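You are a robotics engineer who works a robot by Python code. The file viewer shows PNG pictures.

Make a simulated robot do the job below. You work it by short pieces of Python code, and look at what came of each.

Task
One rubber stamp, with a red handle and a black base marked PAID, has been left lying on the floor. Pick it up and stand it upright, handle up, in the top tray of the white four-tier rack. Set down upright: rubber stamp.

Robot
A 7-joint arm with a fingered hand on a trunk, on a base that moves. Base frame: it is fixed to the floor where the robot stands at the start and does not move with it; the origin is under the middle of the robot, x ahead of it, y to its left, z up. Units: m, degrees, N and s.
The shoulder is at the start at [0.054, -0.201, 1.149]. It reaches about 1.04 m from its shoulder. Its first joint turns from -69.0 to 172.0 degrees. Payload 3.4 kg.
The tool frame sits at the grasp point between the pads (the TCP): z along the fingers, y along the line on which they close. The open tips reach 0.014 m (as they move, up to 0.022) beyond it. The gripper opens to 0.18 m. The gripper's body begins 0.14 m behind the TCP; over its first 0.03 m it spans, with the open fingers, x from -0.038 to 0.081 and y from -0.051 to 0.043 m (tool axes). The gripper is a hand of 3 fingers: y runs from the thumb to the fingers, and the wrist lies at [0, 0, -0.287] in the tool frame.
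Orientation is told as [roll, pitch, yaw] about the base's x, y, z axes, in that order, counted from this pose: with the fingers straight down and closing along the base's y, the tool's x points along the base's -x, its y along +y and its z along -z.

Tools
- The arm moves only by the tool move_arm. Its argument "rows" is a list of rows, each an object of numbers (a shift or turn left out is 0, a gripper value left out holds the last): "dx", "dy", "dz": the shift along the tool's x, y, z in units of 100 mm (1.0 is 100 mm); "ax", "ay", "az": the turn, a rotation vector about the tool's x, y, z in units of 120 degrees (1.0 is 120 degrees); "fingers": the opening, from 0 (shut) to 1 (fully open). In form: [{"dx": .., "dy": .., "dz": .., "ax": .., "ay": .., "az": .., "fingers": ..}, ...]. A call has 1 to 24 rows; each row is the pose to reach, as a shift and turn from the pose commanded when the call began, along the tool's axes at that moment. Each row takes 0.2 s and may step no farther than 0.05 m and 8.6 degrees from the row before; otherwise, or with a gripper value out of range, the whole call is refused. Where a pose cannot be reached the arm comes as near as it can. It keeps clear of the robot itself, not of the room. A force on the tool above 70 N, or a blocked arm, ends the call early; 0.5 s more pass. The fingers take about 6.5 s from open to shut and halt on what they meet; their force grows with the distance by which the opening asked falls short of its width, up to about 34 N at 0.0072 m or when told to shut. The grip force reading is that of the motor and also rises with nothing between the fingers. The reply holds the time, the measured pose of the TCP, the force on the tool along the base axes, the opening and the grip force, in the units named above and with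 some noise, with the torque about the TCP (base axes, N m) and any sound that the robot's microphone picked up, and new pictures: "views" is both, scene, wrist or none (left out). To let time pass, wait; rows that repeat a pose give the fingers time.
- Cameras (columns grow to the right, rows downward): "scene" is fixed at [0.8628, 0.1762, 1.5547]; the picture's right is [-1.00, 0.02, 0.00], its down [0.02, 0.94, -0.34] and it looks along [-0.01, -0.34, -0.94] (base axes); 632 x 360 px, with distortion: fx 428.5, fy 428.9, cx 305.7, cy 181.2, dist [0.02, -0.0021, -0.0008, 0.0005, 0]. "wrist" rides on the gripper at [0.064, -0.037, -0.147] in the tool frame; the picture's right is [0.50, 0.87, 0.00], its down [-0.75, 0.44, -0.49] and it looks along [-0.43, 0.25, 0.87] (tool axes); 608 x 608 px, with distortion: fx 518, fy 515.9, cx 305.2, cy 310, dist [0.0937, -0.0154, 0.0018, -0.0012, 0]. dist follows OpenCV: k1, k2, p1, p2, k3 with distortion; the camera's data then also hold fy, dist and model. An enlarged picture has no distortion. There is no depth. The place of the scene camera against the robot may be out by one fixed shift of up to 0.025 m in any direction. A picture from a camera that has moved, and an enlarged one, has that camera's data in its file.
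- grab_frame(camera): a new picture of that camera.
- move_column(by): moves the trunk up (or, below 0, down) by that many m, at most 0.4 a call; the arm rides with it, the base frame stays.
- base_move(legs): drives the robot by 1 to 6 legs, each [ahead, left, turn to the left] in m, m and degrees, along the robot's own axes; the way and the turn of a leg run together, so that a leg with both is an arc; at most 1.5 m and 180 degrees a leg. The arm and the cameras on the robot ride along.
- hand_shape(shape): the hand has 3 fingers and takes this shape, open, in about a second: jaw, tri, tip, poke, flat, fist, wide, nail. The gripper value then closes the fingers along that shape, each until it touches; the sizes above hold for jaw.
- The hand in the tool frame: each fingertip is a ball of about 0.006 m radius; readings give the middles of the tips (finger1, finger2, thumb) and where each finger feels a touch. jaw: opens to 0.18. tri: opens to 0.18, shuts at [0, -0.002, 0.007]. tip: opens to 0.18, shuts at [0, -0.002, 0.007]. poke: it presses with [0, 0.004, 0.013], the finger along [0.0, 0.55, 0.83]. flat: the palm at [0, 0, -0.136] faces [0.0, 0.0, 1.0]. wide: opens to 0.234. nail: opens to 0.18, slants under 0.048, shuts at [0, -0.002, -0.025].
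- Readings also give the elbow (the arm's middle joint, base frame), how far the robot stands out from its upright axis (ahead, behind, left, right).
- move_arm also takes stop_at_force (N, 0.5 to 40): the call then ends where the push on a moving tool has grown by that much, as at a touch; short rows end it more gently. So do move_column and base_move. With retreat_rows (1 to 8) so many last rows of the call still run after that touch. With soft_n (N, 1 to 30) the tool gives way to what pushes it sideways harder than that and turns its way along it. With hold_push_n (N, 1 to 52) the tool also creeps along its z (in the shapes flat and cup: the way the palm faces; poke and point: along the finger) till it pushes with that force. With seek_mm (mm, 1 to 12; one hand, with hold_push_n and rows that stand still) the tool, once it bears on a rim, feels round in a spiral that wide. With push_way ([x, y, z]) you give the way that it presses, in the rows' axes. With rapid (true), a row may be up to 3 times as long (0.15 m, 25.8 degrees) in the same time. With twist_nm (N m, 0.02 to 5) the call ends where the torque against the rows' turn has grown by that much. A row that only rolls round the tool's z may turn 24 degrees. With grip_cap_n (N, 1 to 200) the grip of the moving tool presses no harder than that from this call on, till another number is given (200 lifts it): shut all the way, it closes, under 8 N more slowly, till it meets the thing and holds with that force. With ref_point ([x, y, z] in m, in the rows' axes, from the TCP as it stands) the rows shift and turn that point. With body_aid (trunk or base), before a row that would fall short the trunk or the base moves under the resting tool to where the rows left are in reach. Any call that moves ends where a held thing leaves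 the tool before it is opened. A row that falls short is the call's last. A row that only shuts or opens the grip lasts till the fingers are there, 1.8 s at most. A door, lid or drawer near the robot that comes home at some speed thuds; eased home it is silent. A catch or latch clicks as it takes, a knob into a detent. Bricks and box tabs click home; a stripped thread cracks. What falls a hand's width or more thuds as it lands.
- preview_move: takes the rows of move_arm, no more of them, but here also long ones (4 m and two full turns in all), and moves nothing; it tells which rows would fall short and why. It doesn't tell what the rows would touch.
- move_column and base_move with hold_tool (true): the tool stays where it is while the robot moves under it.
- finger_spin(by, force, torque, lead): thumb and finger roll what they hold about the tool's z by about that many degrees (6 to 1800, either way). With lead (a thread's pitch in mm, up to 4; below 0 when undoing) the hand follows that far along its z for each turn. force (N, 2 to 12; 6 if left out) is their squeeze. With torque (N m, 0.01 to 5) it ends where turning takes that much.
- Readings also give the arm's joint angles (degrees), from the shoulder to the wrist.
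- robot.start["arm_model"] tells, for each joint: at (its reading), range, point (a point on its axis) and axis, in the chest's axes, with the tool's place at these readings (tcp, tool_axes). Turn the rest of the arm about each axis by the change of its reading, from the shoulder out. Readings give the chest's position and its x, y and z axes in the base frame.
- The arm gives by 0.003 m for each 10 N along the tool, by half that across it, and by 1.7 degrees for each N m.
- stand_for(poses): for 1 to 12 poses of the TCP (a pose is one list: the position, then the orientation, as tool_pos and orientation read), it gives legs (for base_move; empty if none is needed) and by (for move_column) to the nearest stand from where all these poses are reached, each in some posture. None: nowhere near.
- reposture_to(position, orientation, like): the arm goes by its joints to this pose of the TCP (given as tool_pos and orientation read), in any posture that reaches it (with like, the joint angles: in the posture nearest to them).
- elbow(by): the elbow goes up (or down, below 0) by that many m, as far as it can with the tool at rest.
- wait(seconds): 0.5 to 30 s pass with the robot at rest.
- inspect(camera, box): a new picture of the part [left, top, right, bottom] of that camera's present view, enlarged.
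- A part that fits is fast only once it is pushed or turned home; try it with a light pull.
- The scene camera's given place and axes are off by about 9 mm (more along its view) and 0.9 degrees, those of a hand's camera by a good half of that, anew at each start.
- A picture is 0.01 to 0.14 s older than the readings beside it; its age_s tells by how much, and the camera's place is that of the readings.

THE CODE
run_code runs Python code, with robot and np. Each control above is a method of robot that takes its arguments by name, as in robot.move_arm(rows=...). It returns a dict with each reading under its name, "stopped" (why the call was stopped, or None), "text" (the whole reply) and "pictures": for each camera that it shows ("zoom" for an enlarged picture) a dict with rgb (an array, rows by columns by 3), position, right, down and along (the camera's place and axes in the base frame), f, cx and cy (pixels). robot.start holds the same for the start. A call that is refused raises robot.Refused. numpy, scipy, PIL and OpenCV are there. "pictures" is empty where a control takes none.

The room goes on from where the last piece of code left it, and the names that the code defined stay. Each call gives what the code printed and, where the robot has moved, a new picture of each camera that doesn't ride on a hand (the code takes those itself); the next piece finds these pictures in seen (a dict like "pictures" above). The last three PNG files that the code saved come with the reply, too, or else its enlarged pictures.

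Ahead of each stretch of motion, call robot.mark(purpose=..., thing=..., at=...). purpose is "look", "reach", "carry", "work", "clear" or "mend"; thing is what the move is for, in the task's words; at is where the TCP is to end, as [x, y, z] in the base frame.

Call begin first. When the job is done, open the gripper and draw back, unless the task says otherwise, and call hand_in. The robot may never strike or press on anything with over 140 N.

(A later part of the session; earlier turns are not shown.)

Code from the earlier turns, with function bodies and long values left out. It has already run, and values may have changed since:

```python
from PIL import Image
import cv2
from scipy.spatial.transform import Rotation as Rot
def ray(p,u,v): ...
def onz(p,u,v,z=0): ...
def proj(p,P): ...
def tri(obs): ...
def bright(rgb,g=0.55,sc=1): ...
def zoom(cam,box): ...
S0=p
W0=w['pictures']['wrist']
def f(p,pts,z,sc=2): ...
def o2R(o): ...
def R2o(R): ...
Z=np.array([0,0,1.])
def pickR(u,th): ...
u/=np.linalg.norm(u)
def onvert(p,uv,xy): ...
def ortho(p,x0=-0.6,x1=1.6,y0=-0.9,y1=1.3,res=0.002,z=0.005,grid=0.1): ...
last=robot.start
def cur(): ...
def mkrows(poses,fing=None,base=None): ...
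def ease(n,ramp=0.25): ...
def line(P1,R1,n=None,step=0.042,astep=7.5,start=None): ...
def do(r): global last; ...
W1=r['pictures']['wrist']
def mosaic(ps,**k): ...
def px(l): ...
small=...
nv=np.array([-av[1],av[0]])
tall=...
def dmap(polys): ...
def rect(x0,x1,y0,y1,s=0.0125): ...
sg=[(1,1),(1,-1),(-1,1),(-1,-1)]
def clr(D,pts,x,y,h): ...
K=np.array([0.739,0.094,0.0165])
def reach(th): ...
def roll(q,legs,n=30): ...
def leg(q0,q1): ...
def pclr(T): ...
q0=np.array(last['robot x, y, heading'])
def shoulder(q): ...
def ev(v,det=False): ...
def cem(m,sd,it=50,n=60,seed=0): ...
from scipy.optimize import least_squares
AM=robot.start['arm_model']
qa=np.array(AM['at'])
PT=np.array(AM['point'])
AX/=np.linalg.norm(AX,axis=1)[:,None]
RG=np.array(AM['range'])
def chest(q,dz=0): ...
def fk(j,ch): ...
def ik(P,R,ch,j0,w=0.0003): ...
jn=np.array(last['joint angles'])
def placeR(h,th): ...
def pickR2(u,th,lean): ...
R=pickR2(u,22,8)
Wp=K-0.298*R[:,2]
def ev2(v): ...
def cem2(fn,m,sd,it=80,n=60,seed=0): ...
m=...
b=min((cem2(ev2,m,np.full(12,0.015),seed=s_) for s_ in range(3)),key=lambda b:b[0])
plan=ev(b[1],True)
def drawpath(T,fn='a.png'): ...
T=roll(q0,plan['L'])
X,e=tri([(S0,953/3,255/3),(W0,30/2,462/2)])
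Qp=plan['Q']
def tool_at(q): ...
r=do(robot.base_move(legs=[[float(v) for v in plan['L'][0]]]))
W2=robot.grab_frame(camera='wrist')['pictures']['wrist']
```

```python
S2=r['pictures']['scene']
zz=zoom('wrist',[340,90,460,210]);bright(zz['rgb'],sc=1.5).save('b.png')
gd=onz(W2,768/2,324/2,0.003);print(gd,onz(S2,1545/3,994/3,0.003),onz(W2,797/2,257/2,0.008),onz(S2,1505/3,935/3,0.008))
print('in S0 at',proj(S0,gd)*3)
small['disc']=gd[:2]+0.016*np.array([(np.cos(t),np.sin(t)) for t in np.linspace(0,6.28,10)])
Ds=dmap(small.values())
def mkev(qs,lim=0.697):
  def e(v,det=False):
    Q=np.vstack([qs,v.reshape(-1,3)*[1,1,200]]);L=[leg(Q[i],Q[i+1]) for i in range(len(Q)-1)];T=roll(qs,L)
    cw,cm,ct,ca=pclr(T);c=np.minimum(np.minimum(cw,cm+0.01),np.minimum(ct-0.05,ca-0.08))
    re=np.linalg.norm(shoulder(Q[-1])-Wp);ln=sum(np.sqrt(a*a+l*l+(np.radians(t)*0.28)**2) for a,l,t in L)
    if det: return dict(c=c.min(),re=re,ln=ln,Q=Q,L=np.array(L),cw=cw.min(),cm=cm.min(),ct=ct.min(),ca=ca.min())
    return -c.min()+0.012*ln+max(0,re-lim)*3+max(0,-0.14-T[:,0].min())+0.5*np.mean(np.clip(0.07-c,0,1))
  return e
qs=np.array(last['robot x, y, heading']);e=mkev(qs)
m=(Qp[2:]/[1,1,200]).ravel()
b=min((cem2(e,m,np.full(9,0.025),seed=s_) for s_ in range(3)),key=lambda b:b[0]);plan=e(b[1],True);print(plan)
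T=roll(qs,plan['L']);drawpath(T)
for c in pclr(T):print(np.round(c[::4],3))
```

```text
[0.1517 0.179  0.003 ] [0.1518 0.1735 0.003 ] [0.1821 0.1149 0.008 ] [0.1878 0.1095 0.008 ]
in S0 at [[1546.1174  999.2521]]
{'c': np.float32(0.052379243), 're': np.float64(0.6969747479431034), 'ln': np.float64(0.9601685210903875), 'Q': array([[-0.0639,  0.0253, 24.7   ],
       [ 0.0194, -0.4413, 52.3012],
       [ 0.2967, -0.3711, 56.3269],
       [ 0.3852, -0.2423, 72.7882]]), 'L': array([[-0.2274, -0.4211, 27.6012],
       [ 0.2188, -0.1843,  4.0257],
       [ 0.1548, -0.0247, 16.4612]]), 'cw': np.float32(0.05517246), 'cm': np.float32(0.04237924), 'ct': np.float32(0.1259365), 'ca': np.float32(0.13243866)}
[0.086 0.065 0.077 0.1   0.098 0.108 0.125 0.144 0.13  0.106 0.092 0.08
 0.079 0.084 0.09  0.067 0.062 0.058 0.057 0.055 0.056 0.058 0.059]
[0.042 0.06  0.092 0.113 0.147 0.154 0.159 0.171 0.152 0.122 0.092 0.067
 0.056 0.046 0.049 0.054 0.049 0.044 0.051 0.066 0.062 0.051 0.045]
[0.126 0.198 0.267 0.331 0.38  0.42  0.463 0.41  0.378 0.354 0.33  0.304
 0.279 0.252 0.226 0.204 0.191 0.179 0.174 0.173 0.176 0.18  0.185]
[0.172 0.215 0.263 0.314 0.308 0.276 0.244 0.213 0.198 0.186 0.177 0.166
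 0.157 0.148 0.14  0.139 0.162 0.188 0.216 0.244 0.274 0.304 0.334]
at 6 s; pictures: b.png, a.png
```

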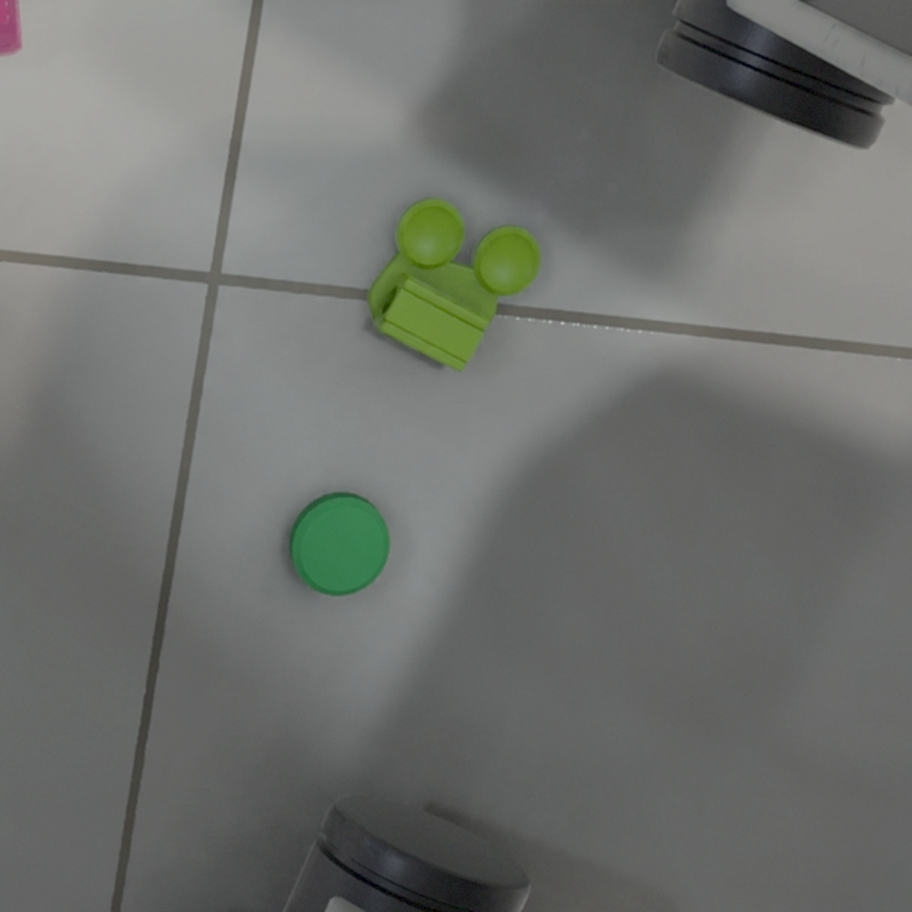

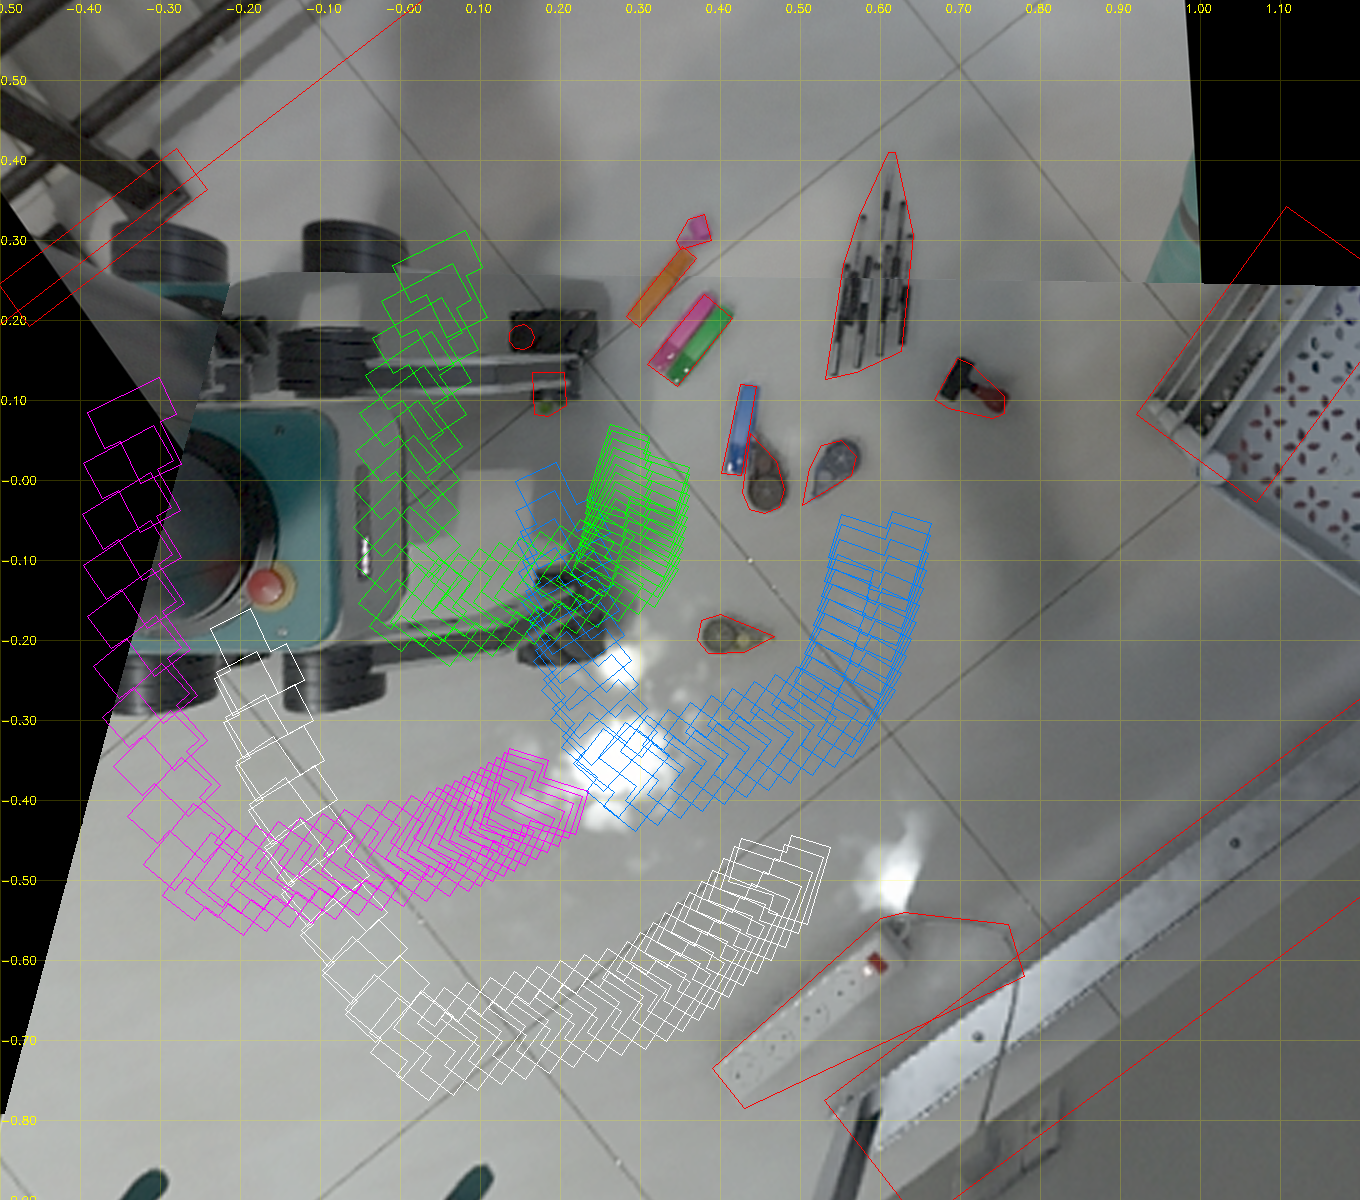

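```python
Qp=plan['Q'].copy();Qp[1]=[0.03,-0.42,50.0]
e=mkev(np.array(last['robot x, y, heading']));print(e((Qp[1:]/[1,1,200]).ravel(),True)['c'])
robot.mark(purpose='reach',thing='rubber stamp',at=tool_at(Qp[-1]))
Wl=[]
for qn in Qp[1:3]:
    qs=np.array(last['robot x, y, heading']);L=leg(qs,qn);c=[x.min() for x in pclr(roll(qs,[L]))];print('leg',L,c)
    assert min(c[0],c[1]+0.01)>0.03
    r=robot.base_move(legs=[[float(v) for v in L]]);last=r;print(r['stopped'],r['clock'],r['robot x, y, heading'],qn)
    Wl.append((robot.grab_frame(camera='wrist')['pictures']['wrist'],r))
    if r['stopped']:break
print(r['text'])
bright(r['pictures']['scene']['rgb'],sc=3).save('a.png');bright(Wl[-1][0]['rgb'],sc=2).save('b.png')
```

```text
0.050049968
leg [np.float64(-0.19710783565154597), np.float64(-0.41431399919395345), np.float64(25.3)] [np.float32(0.05922837), np.float32(0.04004997), np.float32(0.12536347), np.float32(0.170423)]
None 9.3 [0.025, -0.42, 49.5] [ 0.03 -0.42 50.  ]
leg [np.float64(0.20294714978167933), np.float64(-0.18732943587507983), np.float64(6.826919668121398)] [np.float32(0.069339745), np.float32(0.04472136), np.float32(0.20717143), np.float32(0.13243866)]
None 11.7 [0.2966, -0.3679, 56.2] [ 0.2967 -0.3711 56.3269]
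clock: 11.7
tool_pos: [0.6243, -0.0138, 0.9602]
orientation: [-0.1, 0.1, 136.0]
wrist_force: [0.4, -0.9, 0.4]
moment: [0.03, 0.0, -0.03]
grip_width: 0.1797
grasp_force: 0.1
shape: jaw
fingertips: [[0.0836, 0.0482, 0.0075], [-0.083, 0.0475, 0.0066], [0.0005, -0.0958, 0.0066]]
joint angles: [101.9, 37.4, -81.3, 104.9, -83.2, 100.6, 78.8]
elbow: [0.8434, -0.2835, 1.1859]
trunk travel left (down, up): [-0.256, 0.286]
robot x, y, heading: [0.2966, -0.3679, 56.2]
stands out: [0.589, 0.285, 0.26, 0.486]
chest position: [0.3183, -0.3373, 1.149]
chest axes: [[0.5521, 0.8251, -0.12], [-0.8308, 0.5565, 0.0037], [0.0698, 0.0977, 0.9928]]
at 12 s; pictures: scene, a.png, b.png
```

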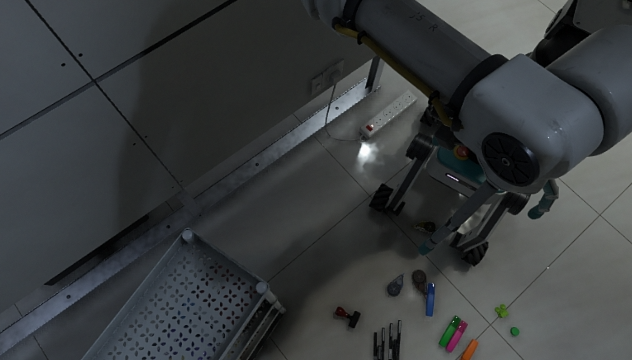

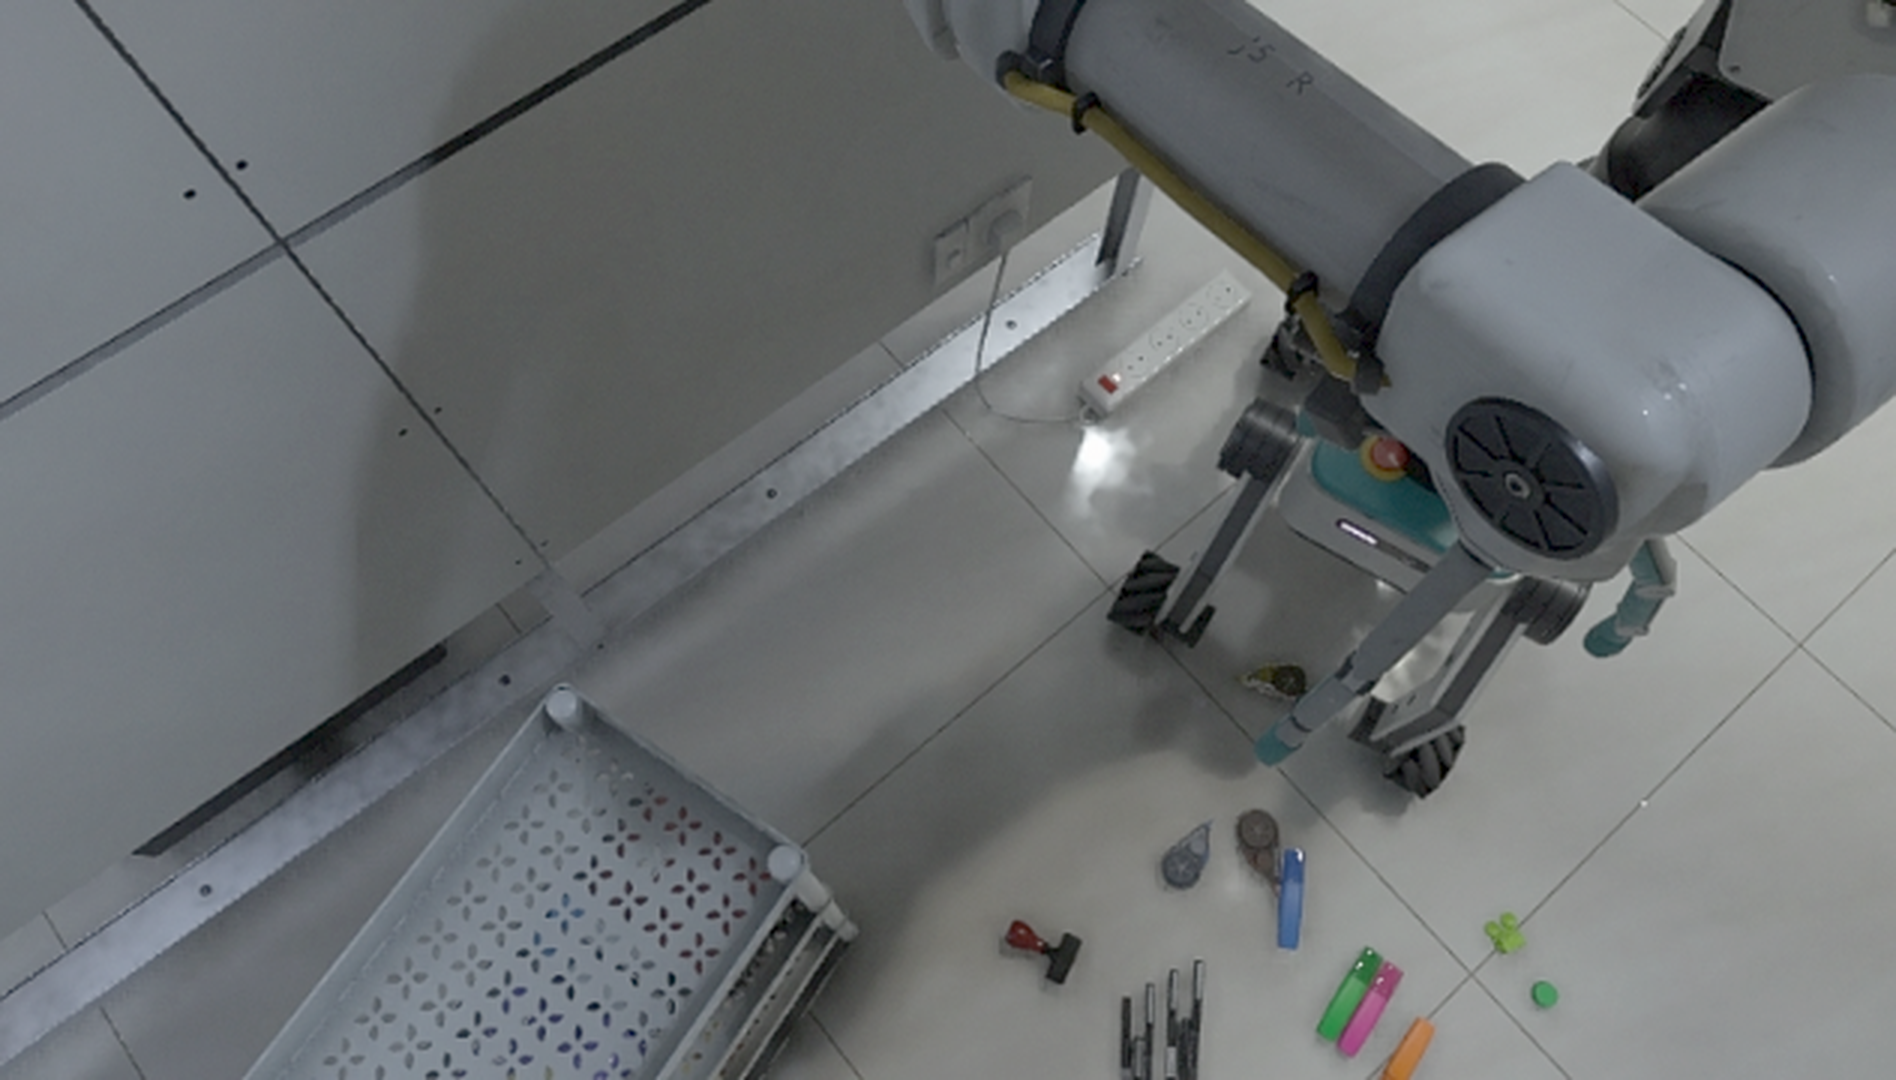

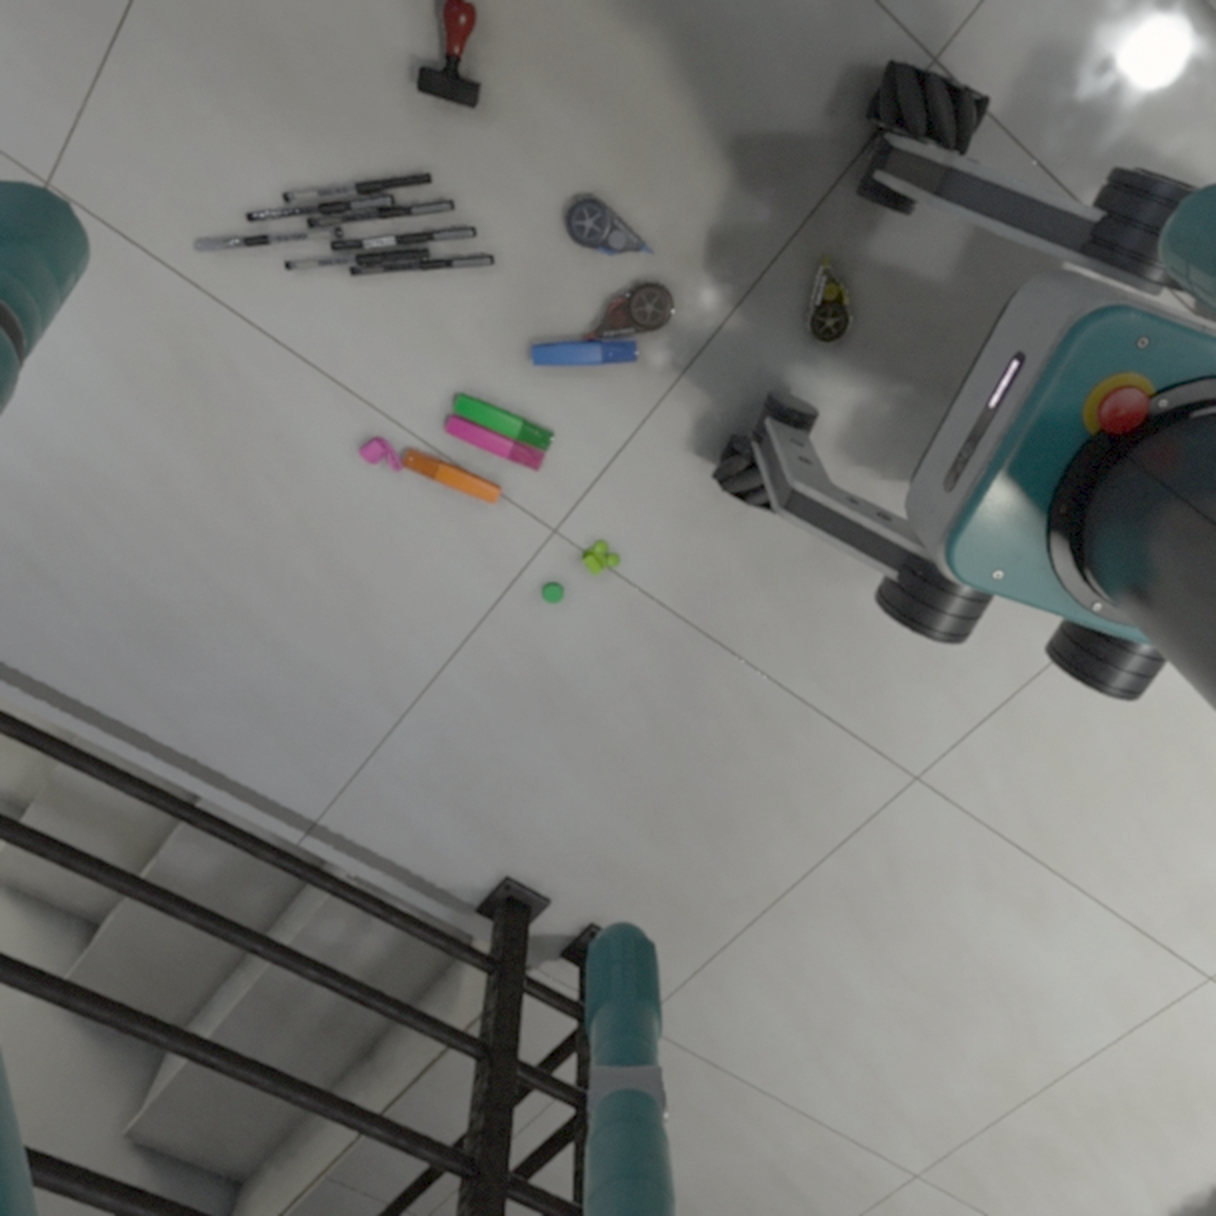

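```python
W3=Wl[-1][0]
for n,a,b_ in [('blue tape',(590,222),(511,204)),('brown tape',(651,306),(613,196)),('yellow',(829,321),(744,19)),('cross',(556,531),(752,423))]:
    print(n,onz(W3,a[0]/2,a[1]/2,0.012),onz(W1,b_[0]/2,b_[1]/2,0.012))
zst3=zoom('wrist',[175,0,277,102]);bright(zst3['rgb'],sc=2).save('c.png')
qs=np.array(last['robot x, y, heading']);qn=np.array([0.39,-0.235,72.5]);L=leg(qs,qn);c=[x.min() for x in pclr(roll(qs,[L]))];print(L,c,np.linalg.norm(shoulder(qn)-Wp))
assert np.linalg.norm(onz(W3,590/2,222/2,0.012)-onz(W1,511/2,204/2,0.012))<0.02 and c[0]>0.04
robot.mark(purpose='reach',thing='rubber stamp',at=tool_at(qn))
r=do(robot.base_move(legs=[[float(v) for v in L]]))
Wl.append((robot.grab_frame(camera='wrist')['pictures']['wrist'],r))
bright(r['pictures']['scene']['rgb'],sc=3).save('a.png');bright(Wl[-1][0]['rgb'],sc=2).save('b.png')
R=pickR2(u,22,8);P=K-0.01*R[:,2]
print(robot.stand_for(poses=[list(map(float,P))+list(map(float,R2o(R)))])['text'])
```

```text
blue tape [0.5448 0.0273 0.012 ] [0.5453 0.0232 0.012 ]
brown tape [ 0.4518 -0.0131  0.012 ] [ 0.454  -0.0175  0.012 ]
yellow [ 0.3913 -0.1879  0.012 ] [ 0.3923 -0.1926  0.012 ]
cross [0.2315 0.1503 0.012 ] [0.2339 0.1461 0.012 ]
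[np.float64(0.1607753091523014), np.float64(-0.026757282638847798), np.float64(16.299999999999997)] [np.float32(0.058), np.float32(0.038), np.float32(0.17523699), np.float32(0.13962808)] 0.6930946587061876
clock: 13.6
tool_pos: [0.6062, 0.1992, 0.96]
orientation: [-0.1, 0.1, 152.1]
wrist_force: [0.0, -0.2, -0.3]
moment: [-0.03, -0.05, 0.0]
grip_width: 0.1797
grasp_force: 0.1
shape: jaw
fingertips: [[0.0836, 0.0482, 0.0075], [-0.083, 0.0475, 0.0066], [0.0005, -0.0958, 0.0066]]
joint angles: [101.9, 37.4, -81.3, 104.9, -83.2, 100.6, 78.8]
elbow: [0.8948, 0.0053, 1.183]
trunk travel left (down, up): [-0.256, 0.286]
robot x, y, heading: [0.3867, -0.2341, 72.4]
stands out: [0.588, 0.29, 0.266, 0.486]
chest position: [0.4041, -0.1982, 1.1498]
chest axes: [[0.3005, 0.9462, -0.1198], [-0.953, 0.3031, 0.0035], [0.0396, 0.1131, 0.9928]]
legs: [[0.075, 0.0, 0.0]]
by: -0.2
at 14 s; pictures: scene, c.png, a.png, b.png
```

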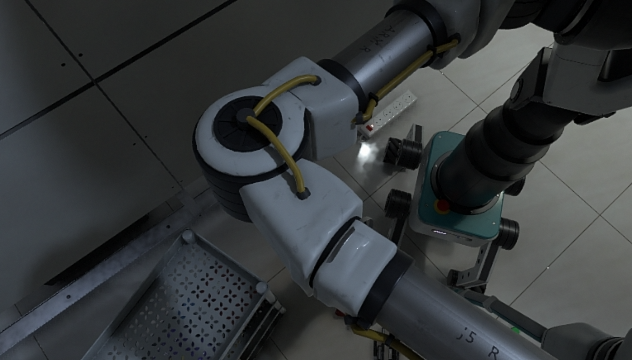

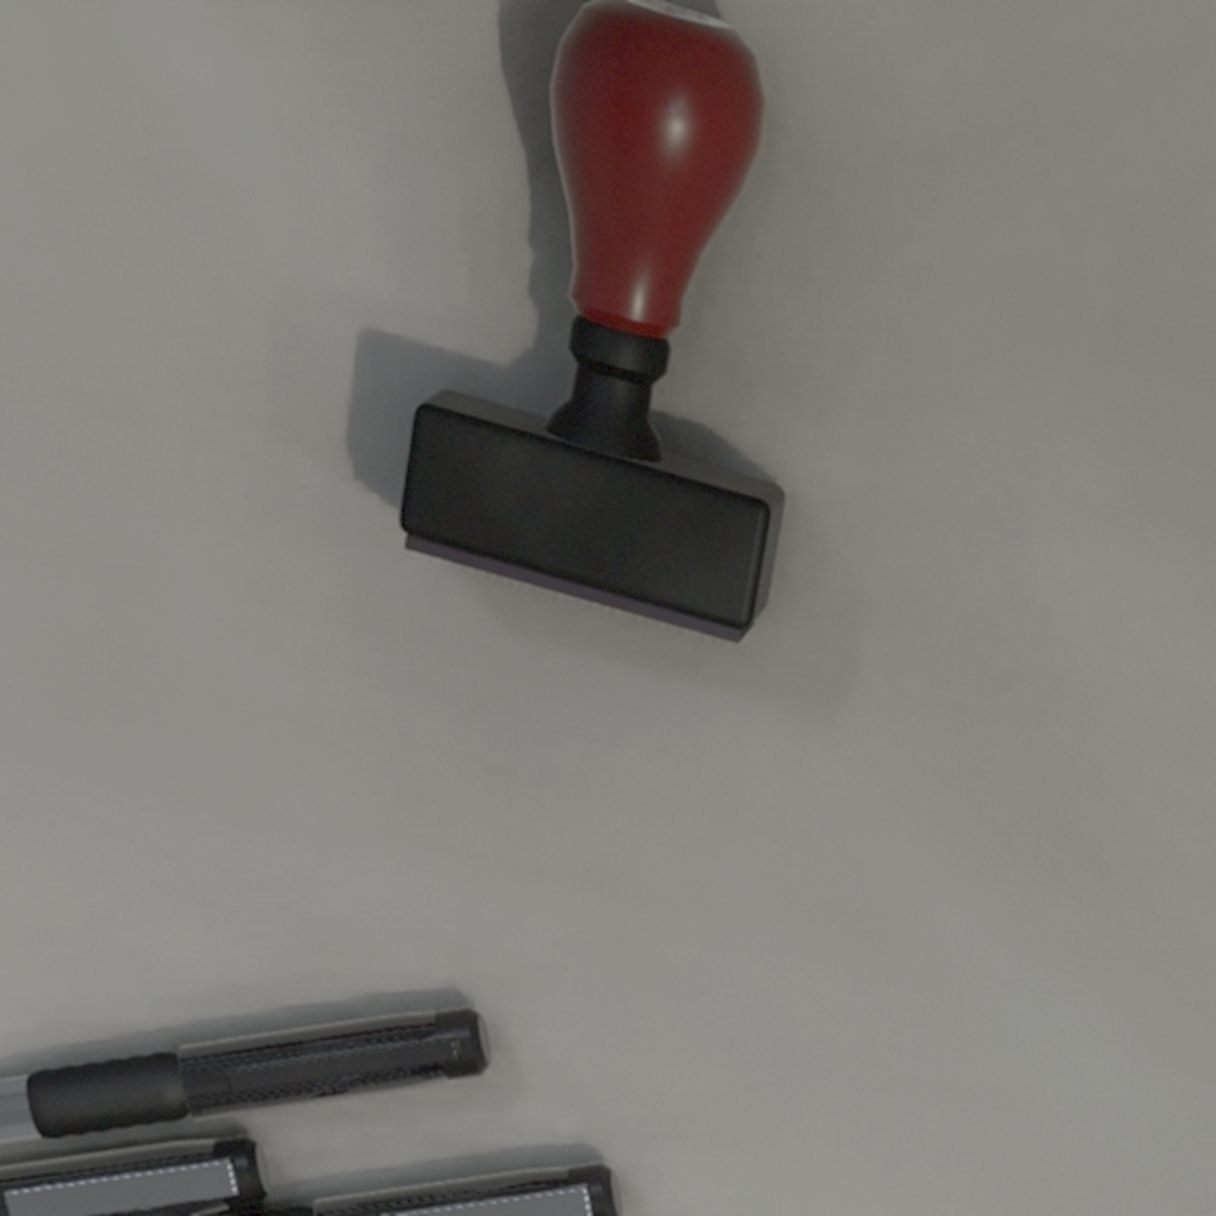

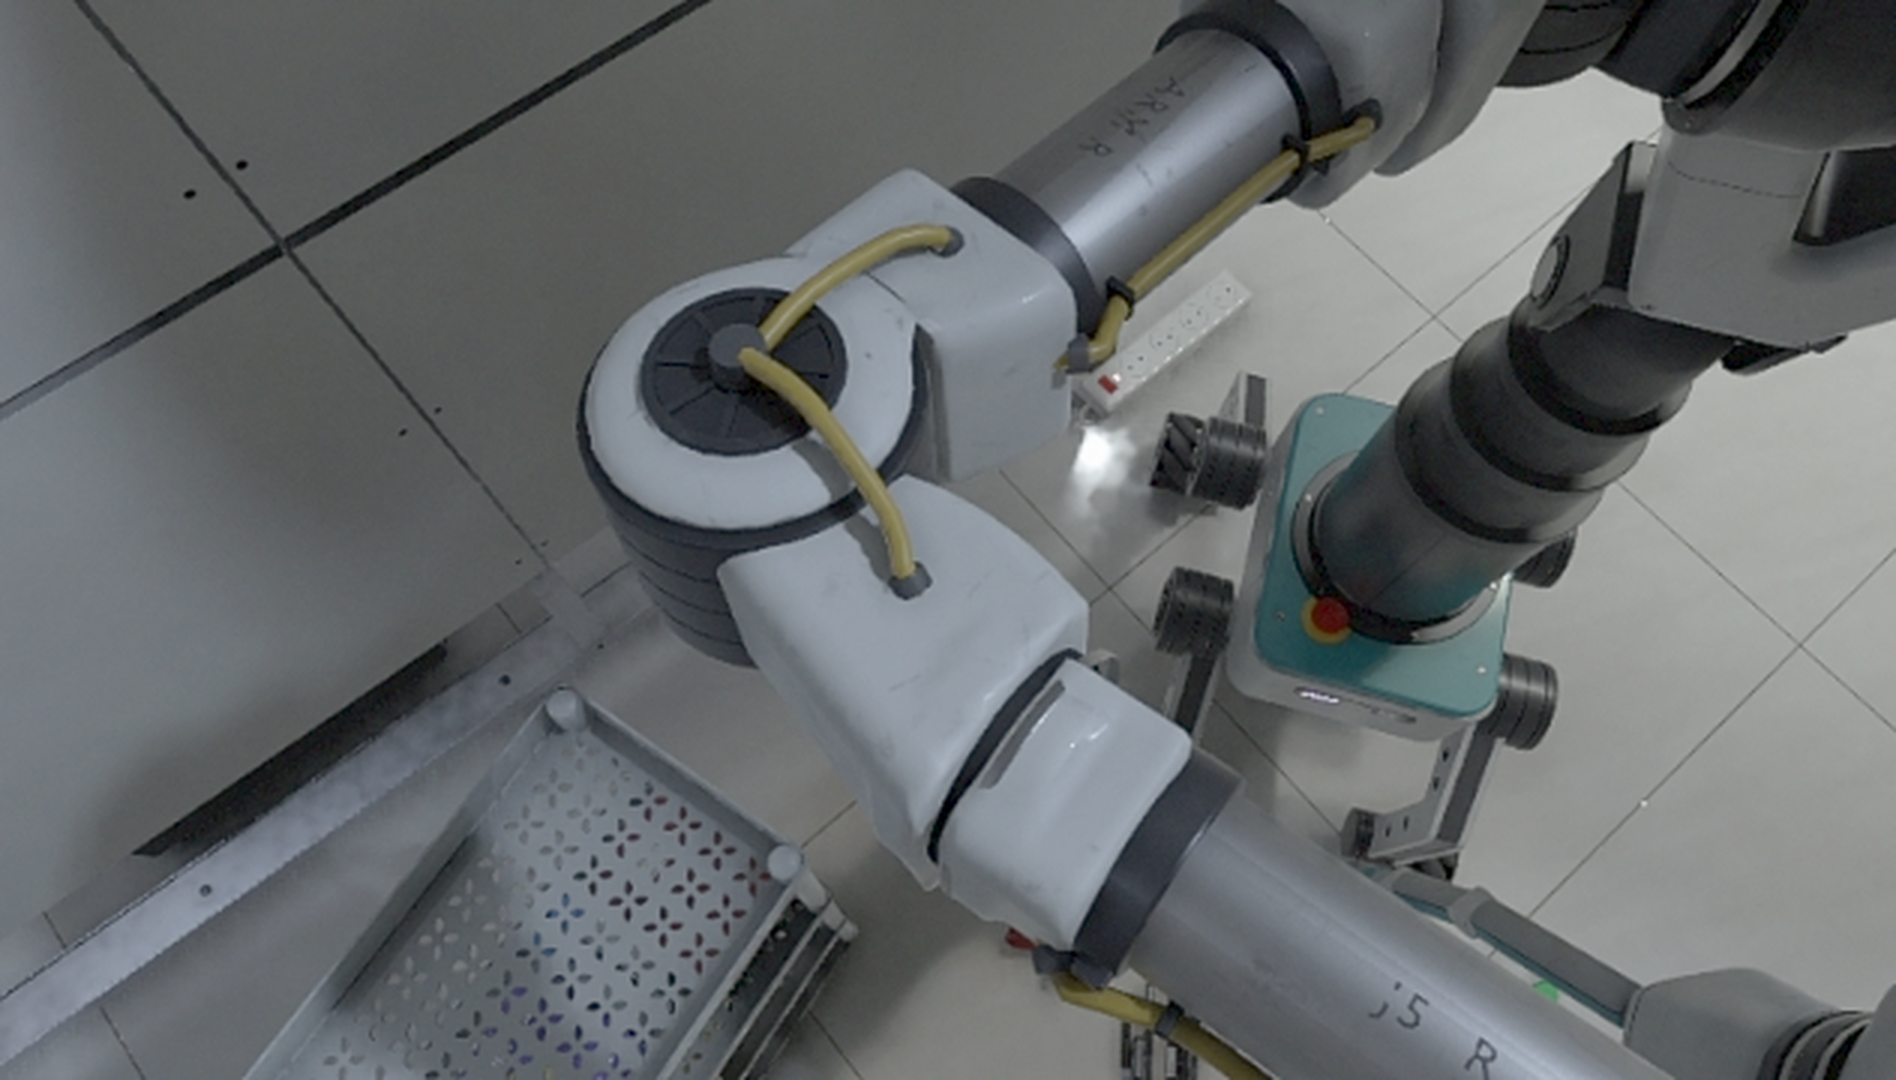

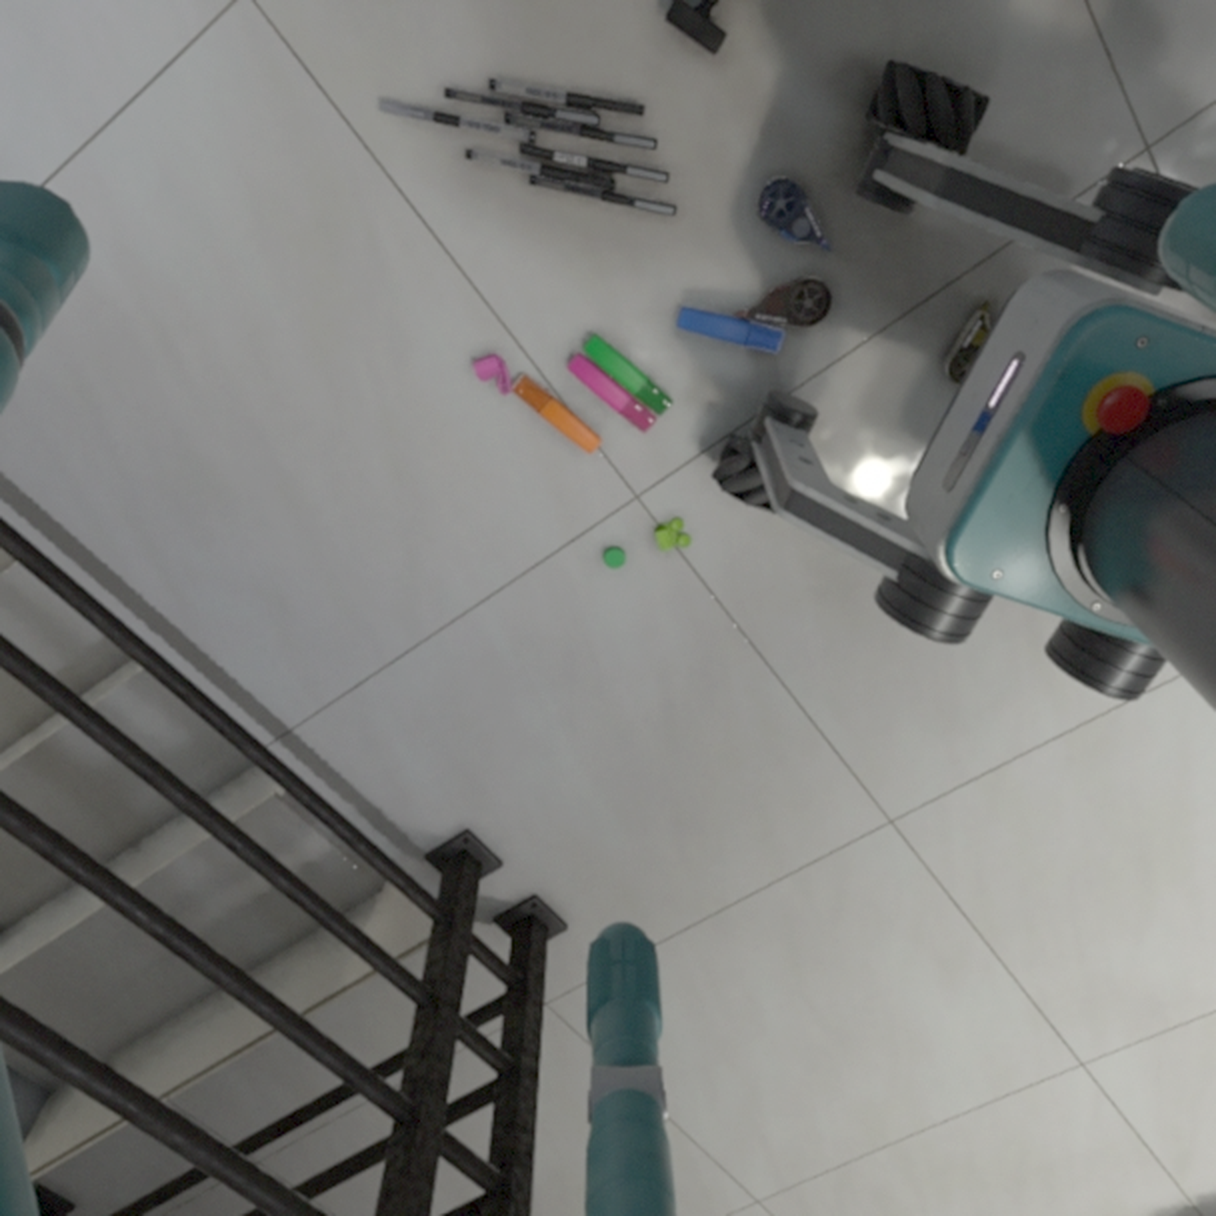

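```python
def chnow(dz=0): return np.array(last['chest position'])+[0,0,dz],np.array(last['chest axes']).T
rc=np.array([0.921,0.084]);e1=np.array([0.806,-0.591]);e2=np.array([0.591,0.806])
def drack(P):
    P=np.atleast_2d(P);a=(P[:,:2]-rc)@e1;b=(P[:,:2]-rc)@e2
    return np.linalg.norm(np.stack([np.maximum(0,np.maximum(-a,a-0.19)),np.maximum(0,np.maximum(-b,b-0.33)),np.maximum(0,P[:,2]-0.79)],1),axis=1)
def seg(a,b,n=12): return a+(b-a)*np.linspace(0,1,n)[:,None]
def sim(poses,ch,j,every=2):
    for i,(P,R) in enumerate(poses):
        j,e=ik(P,R,ch,j);p_,r_,pts=fk(j,ch);el,wr=pts[3],pts[5]
        if i%every==0 or i==len(poses)-1:
            print(i,P.round(3),j.round(),'e%.4f'%e,'elb',el.round(2),'wr',wr.round(2),'rack el %.3f fore %.3f hand %.3f'%(drack(el)[0],drack(seg(el,wr)).min(),drack(seg(wr,p_)).min()),'wall %.2f'%(el[:2]@nv+0.945))
    return j
print(fk(np.array(last['joint angles']),chnow())[0],last['tool_pos'])
# how did the arm choose its elbow on the first move?
jj=sim(line(np.array([0.48,-0.08,0.96]),o2R([0,0,80]),start=(np.array(robot.start['tool_pos']),o2R(robot.start['orientation']))),chest(q0),np.array(robot.start['joint angles']),every=20)
for n_,uv,z_ in [('b1',(421,404),.024),('b2',(768,502),.024),('b3',(750,628),.024),('b4',(401,526),.024),('kc',(657,100),.016),('kl',(552,85),.016),('kr',(763,112),.016),('collar',(620,345),.014)]:print(n_,onz(zst3,uv[0]/2,uv[1]/2,z_))
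K=np.array([0.738,0.097,0.016]);Rg=pickR2(u,20,8);print(R2o(Rg))
Pw=K+np.array([-0.012,-0.008,0.25+0.10])
poses=line(Pw,Rg);jj=sim(poses,chnow(),np.array(last['joint angles']))
fg=np.linspace(1,0.32,len(poses)+1)[1:];rows=mkrows(poses,fg);print(robot.preview_move(rows=rows)['text'])
sim(line(K-0.012*Rg[:,2],Rg,start=(Pw-[0,0,0.25],Rg)),chnow(-0.25),jj)
```

```text
[0.6016 0.1972 0.9626] [0.6062, 0.1992, 0.96]
0 [ 0.451 -0.31   0.913] [ 57.  64. -33. 112. -98. 115. 126.] e0.0000 elb [ 0.22 -0.54  1.06] wr [ 0.45 -0.31  1.2 ] rack el 0.976 fore 0.738 hand 0.626 wall 0.39
13 [ 0.48 -0.08  0.96] [ 85.  34. -60. 104. -94. 115.  77.] e0.0000 elb [ 0.39 -0.39  1.1 ] wr [ 0.48 -0.08  1.25] rack el 0.778 fore 0.656 hand 0.500 wall 0.40
b1 [0.7082 0.1431 0.024 ]
b2 [0.6824 0.0957 0.024 ]
b3 [0.6664 0.1037 0.024 ]
b4 [0.6931 0.1516 0.024 ]
kc [0.7382 0.0965 0.016 ]
kl [0.7439 0.1112 0.016 ]
kr [0.7327 0.0814 0.016 ]
collar [0.7084 0.1124 0.014 ]
[20.     -8.     62.9222]
0 [0.608 0.197 0.95 ] [100.  39. -81. 105. -84. 100.  79.] e0.0000 elb [ 0.9  -0.    1.17] wr [0.61 0.2  1.24] rack el 0.393 fore 0.393 hand 0.369 wall 0.40
2 [0.616 0.19  0.91 ] [ 97.  42. -83. 108. -87.  95.  84.] e0.0000 elb [ 0.91 -0.02  1.15] wr [0.63 0.19 1.2 ] rack el 0.373 fore 0.373 hand 0.344 wall 0.37
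4 [0.63  0.177 0.841] [ 90.  47. -85. 111. -92.  88.  91.] e0.0000 elb [ 0.93 -0.05  1.12] wr [0.65 0.17 1.13] rack el 0.344 fore 0.344 hand 0.310 wall 0.34
6 [0.646 0.162 0.762] [ 82.  53. -88. 112. -98.  78.  98.] e0.0000 elb [ 0.94 -0.09  1.08] wr [0.68 0.15 1.05] rack el 0.320 fore 0.300 hand 0.280 wall 0.30
8 [0.662 0.148 0.683] [  73.   56.  -90.  110. -104.   67.  105.] e0.0000 elb [ 0.95 -0.12  1.05] wr [0.71 0.13 0.96] rack el 0.304 fore 0.246 hand 0.242 wall 0.27
10 [0.678 0.133 0.603] [  65.   58.  -92.  104. -108.   55.  111.] e0.0000 elb [ 0.95 -0.15  1.03] wr [0.74 0.1  0.88] rack el 0.292 fore 0.190 hand 0.200 wall 0.25
12 [0.694 0.118 0.524] [  56.   58.  -92.   96. -109.   42.  116.] e0.0000 elb [ 0.94 -0.17  1.  ] wr [0.76 0.07 0.8 ] rack el 0.280 fore 0.147 hand 0.162 wall 0.24
14 [0.71  0.104 0.447] [  48.   55.  -92.   85. -107.   30.  118.] e0.0000 elb [ 0.93 -0.18  0.96] wr [0.78 0.04 0.72] rack el 0.268 fore 0.141 hand 0.148 wall 0.24
16 [0.721 0.094 0.392] [ 41.  51. -92.  75. -99.  22. 114.] e0.0000 elb [ 0.91 -0.18  0.93] wr [0.79 0.02 0.66] rack el 0.264 fore 0.144 hand 0.144 wall 0.25
18 [0.726 0.089 0.366] [ 37.  49. -90.  69. -93.  18. 109.] e0.0000 elb [ 0.9  -0.19  0.91] wr [0.8  0.01 0.63] rack el 0.266 fore 0.144 hand 0.144 wall 0.25
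every row is in reach
fingertips at the last pose, as now bent (base frame): [[0.647, 0.037, 0.365], [0.722, 0.183, 0.388], [0.808, 0.054, 0.328]]
0 [0.73 0.09 0.09] [ 33.  46. -86.  63. -85.  18.  98.] e0.0000 elb [ 0.88 -0.19  0.64] wr [0.8  0.01 0.36] rack el 0.250 fore 0.140 hand 0.140 wall 0.26
2 [0.741 0.094 0.027] [ 24.  35. -72.  43. -70.  22.  70.] e0.0000 elb [ 0.81 -0.19  0.58] wr [0.81 0.02 0.29] rack el 0.288 fore 0.129 hand 0.129 wall 0.30
at 14 s; pictures: scene
```

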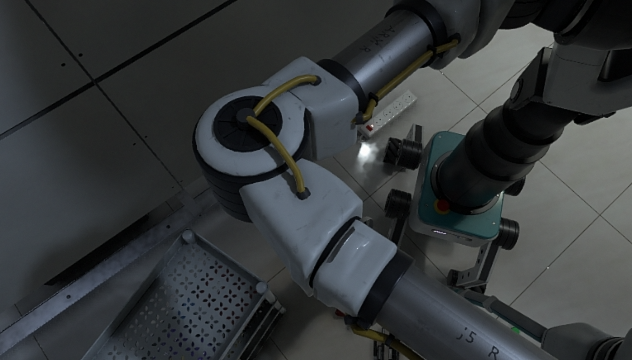

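```python
u=np.array([np.cos(np.radians(-28.7)),np.sin(np.radians(-28.7)),0]);Rg=pickR2(u,20,8)
poses=line(Pw,Rg,n=22);fg=np.linspace(1,0.32,len(poses)+1)[1:];rows=mkrows(poses,fg)
robot.mark(purpose='reach',thing='rubber stamp',at=[0.742,0.096,0.028])
r=do(robot.move_arm(rows=rows,views='both'));W5=r['pictures']['wrist'];r5=r;S5=r['pictures']['scene']
bright(S5['rgb'],sc=3).save('a.png');bright(W5['rgb'],sc=2).save('b.png')
sim([(Pw-[0,0,0.25],Rg)],chnow(-0.25),np.array(last['joint angles']))
```

```text
clock: 18.9
tool_pos: [0.7286, 0.087, 0.3653]
orientation: [20.0, -8.2, 61.2]
wrist_force: [0.8, 0.6, 0.3]
moment: [-0.01, -0.02, -0.01]
grip_width: 0.0567
grasp_force: 0.0
shape: jaw
fingertips: [[0.0299, 0.0175, 0.0071], [-0.0308, 0.0177, 0.0066], [0.0008, -0.0351, 0.007]]
joint angles: [39.0, 49.7, -92.2, 71.3, -98.0, 17.5, 117.1]
elbow: [0.8992, -0.1876, 0.9168]
joints allow a turn about the tool's z of: [60.0, -290.0]
trunk travel left (down, up): [-0.256, 0.286]
robot x, y, heading: [0.3867, -0.2342, 72.4]
stands out: [0.469, 0.291, 0.266, 0.547]
chest position: [0.4042, -0.2, 1.1497]
chest axes: [[0.3004, 0.9463, -0.119], [-0.9529, 0.3032, 0.0049], [0.0408, 0.1119, 0.9929]]
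0 [0.726 0.089 0.116] [ 38.  49. -91.  70. -94.  18. 113.] e0.0000 elb [ 0.9  -0.19  0.66] wr [0.79 0.01 0.38] rack el 0.234 fore 0.147 hand 0.147 wall 0.25
at 19 s; pictures: scene, a.png, b.png
```

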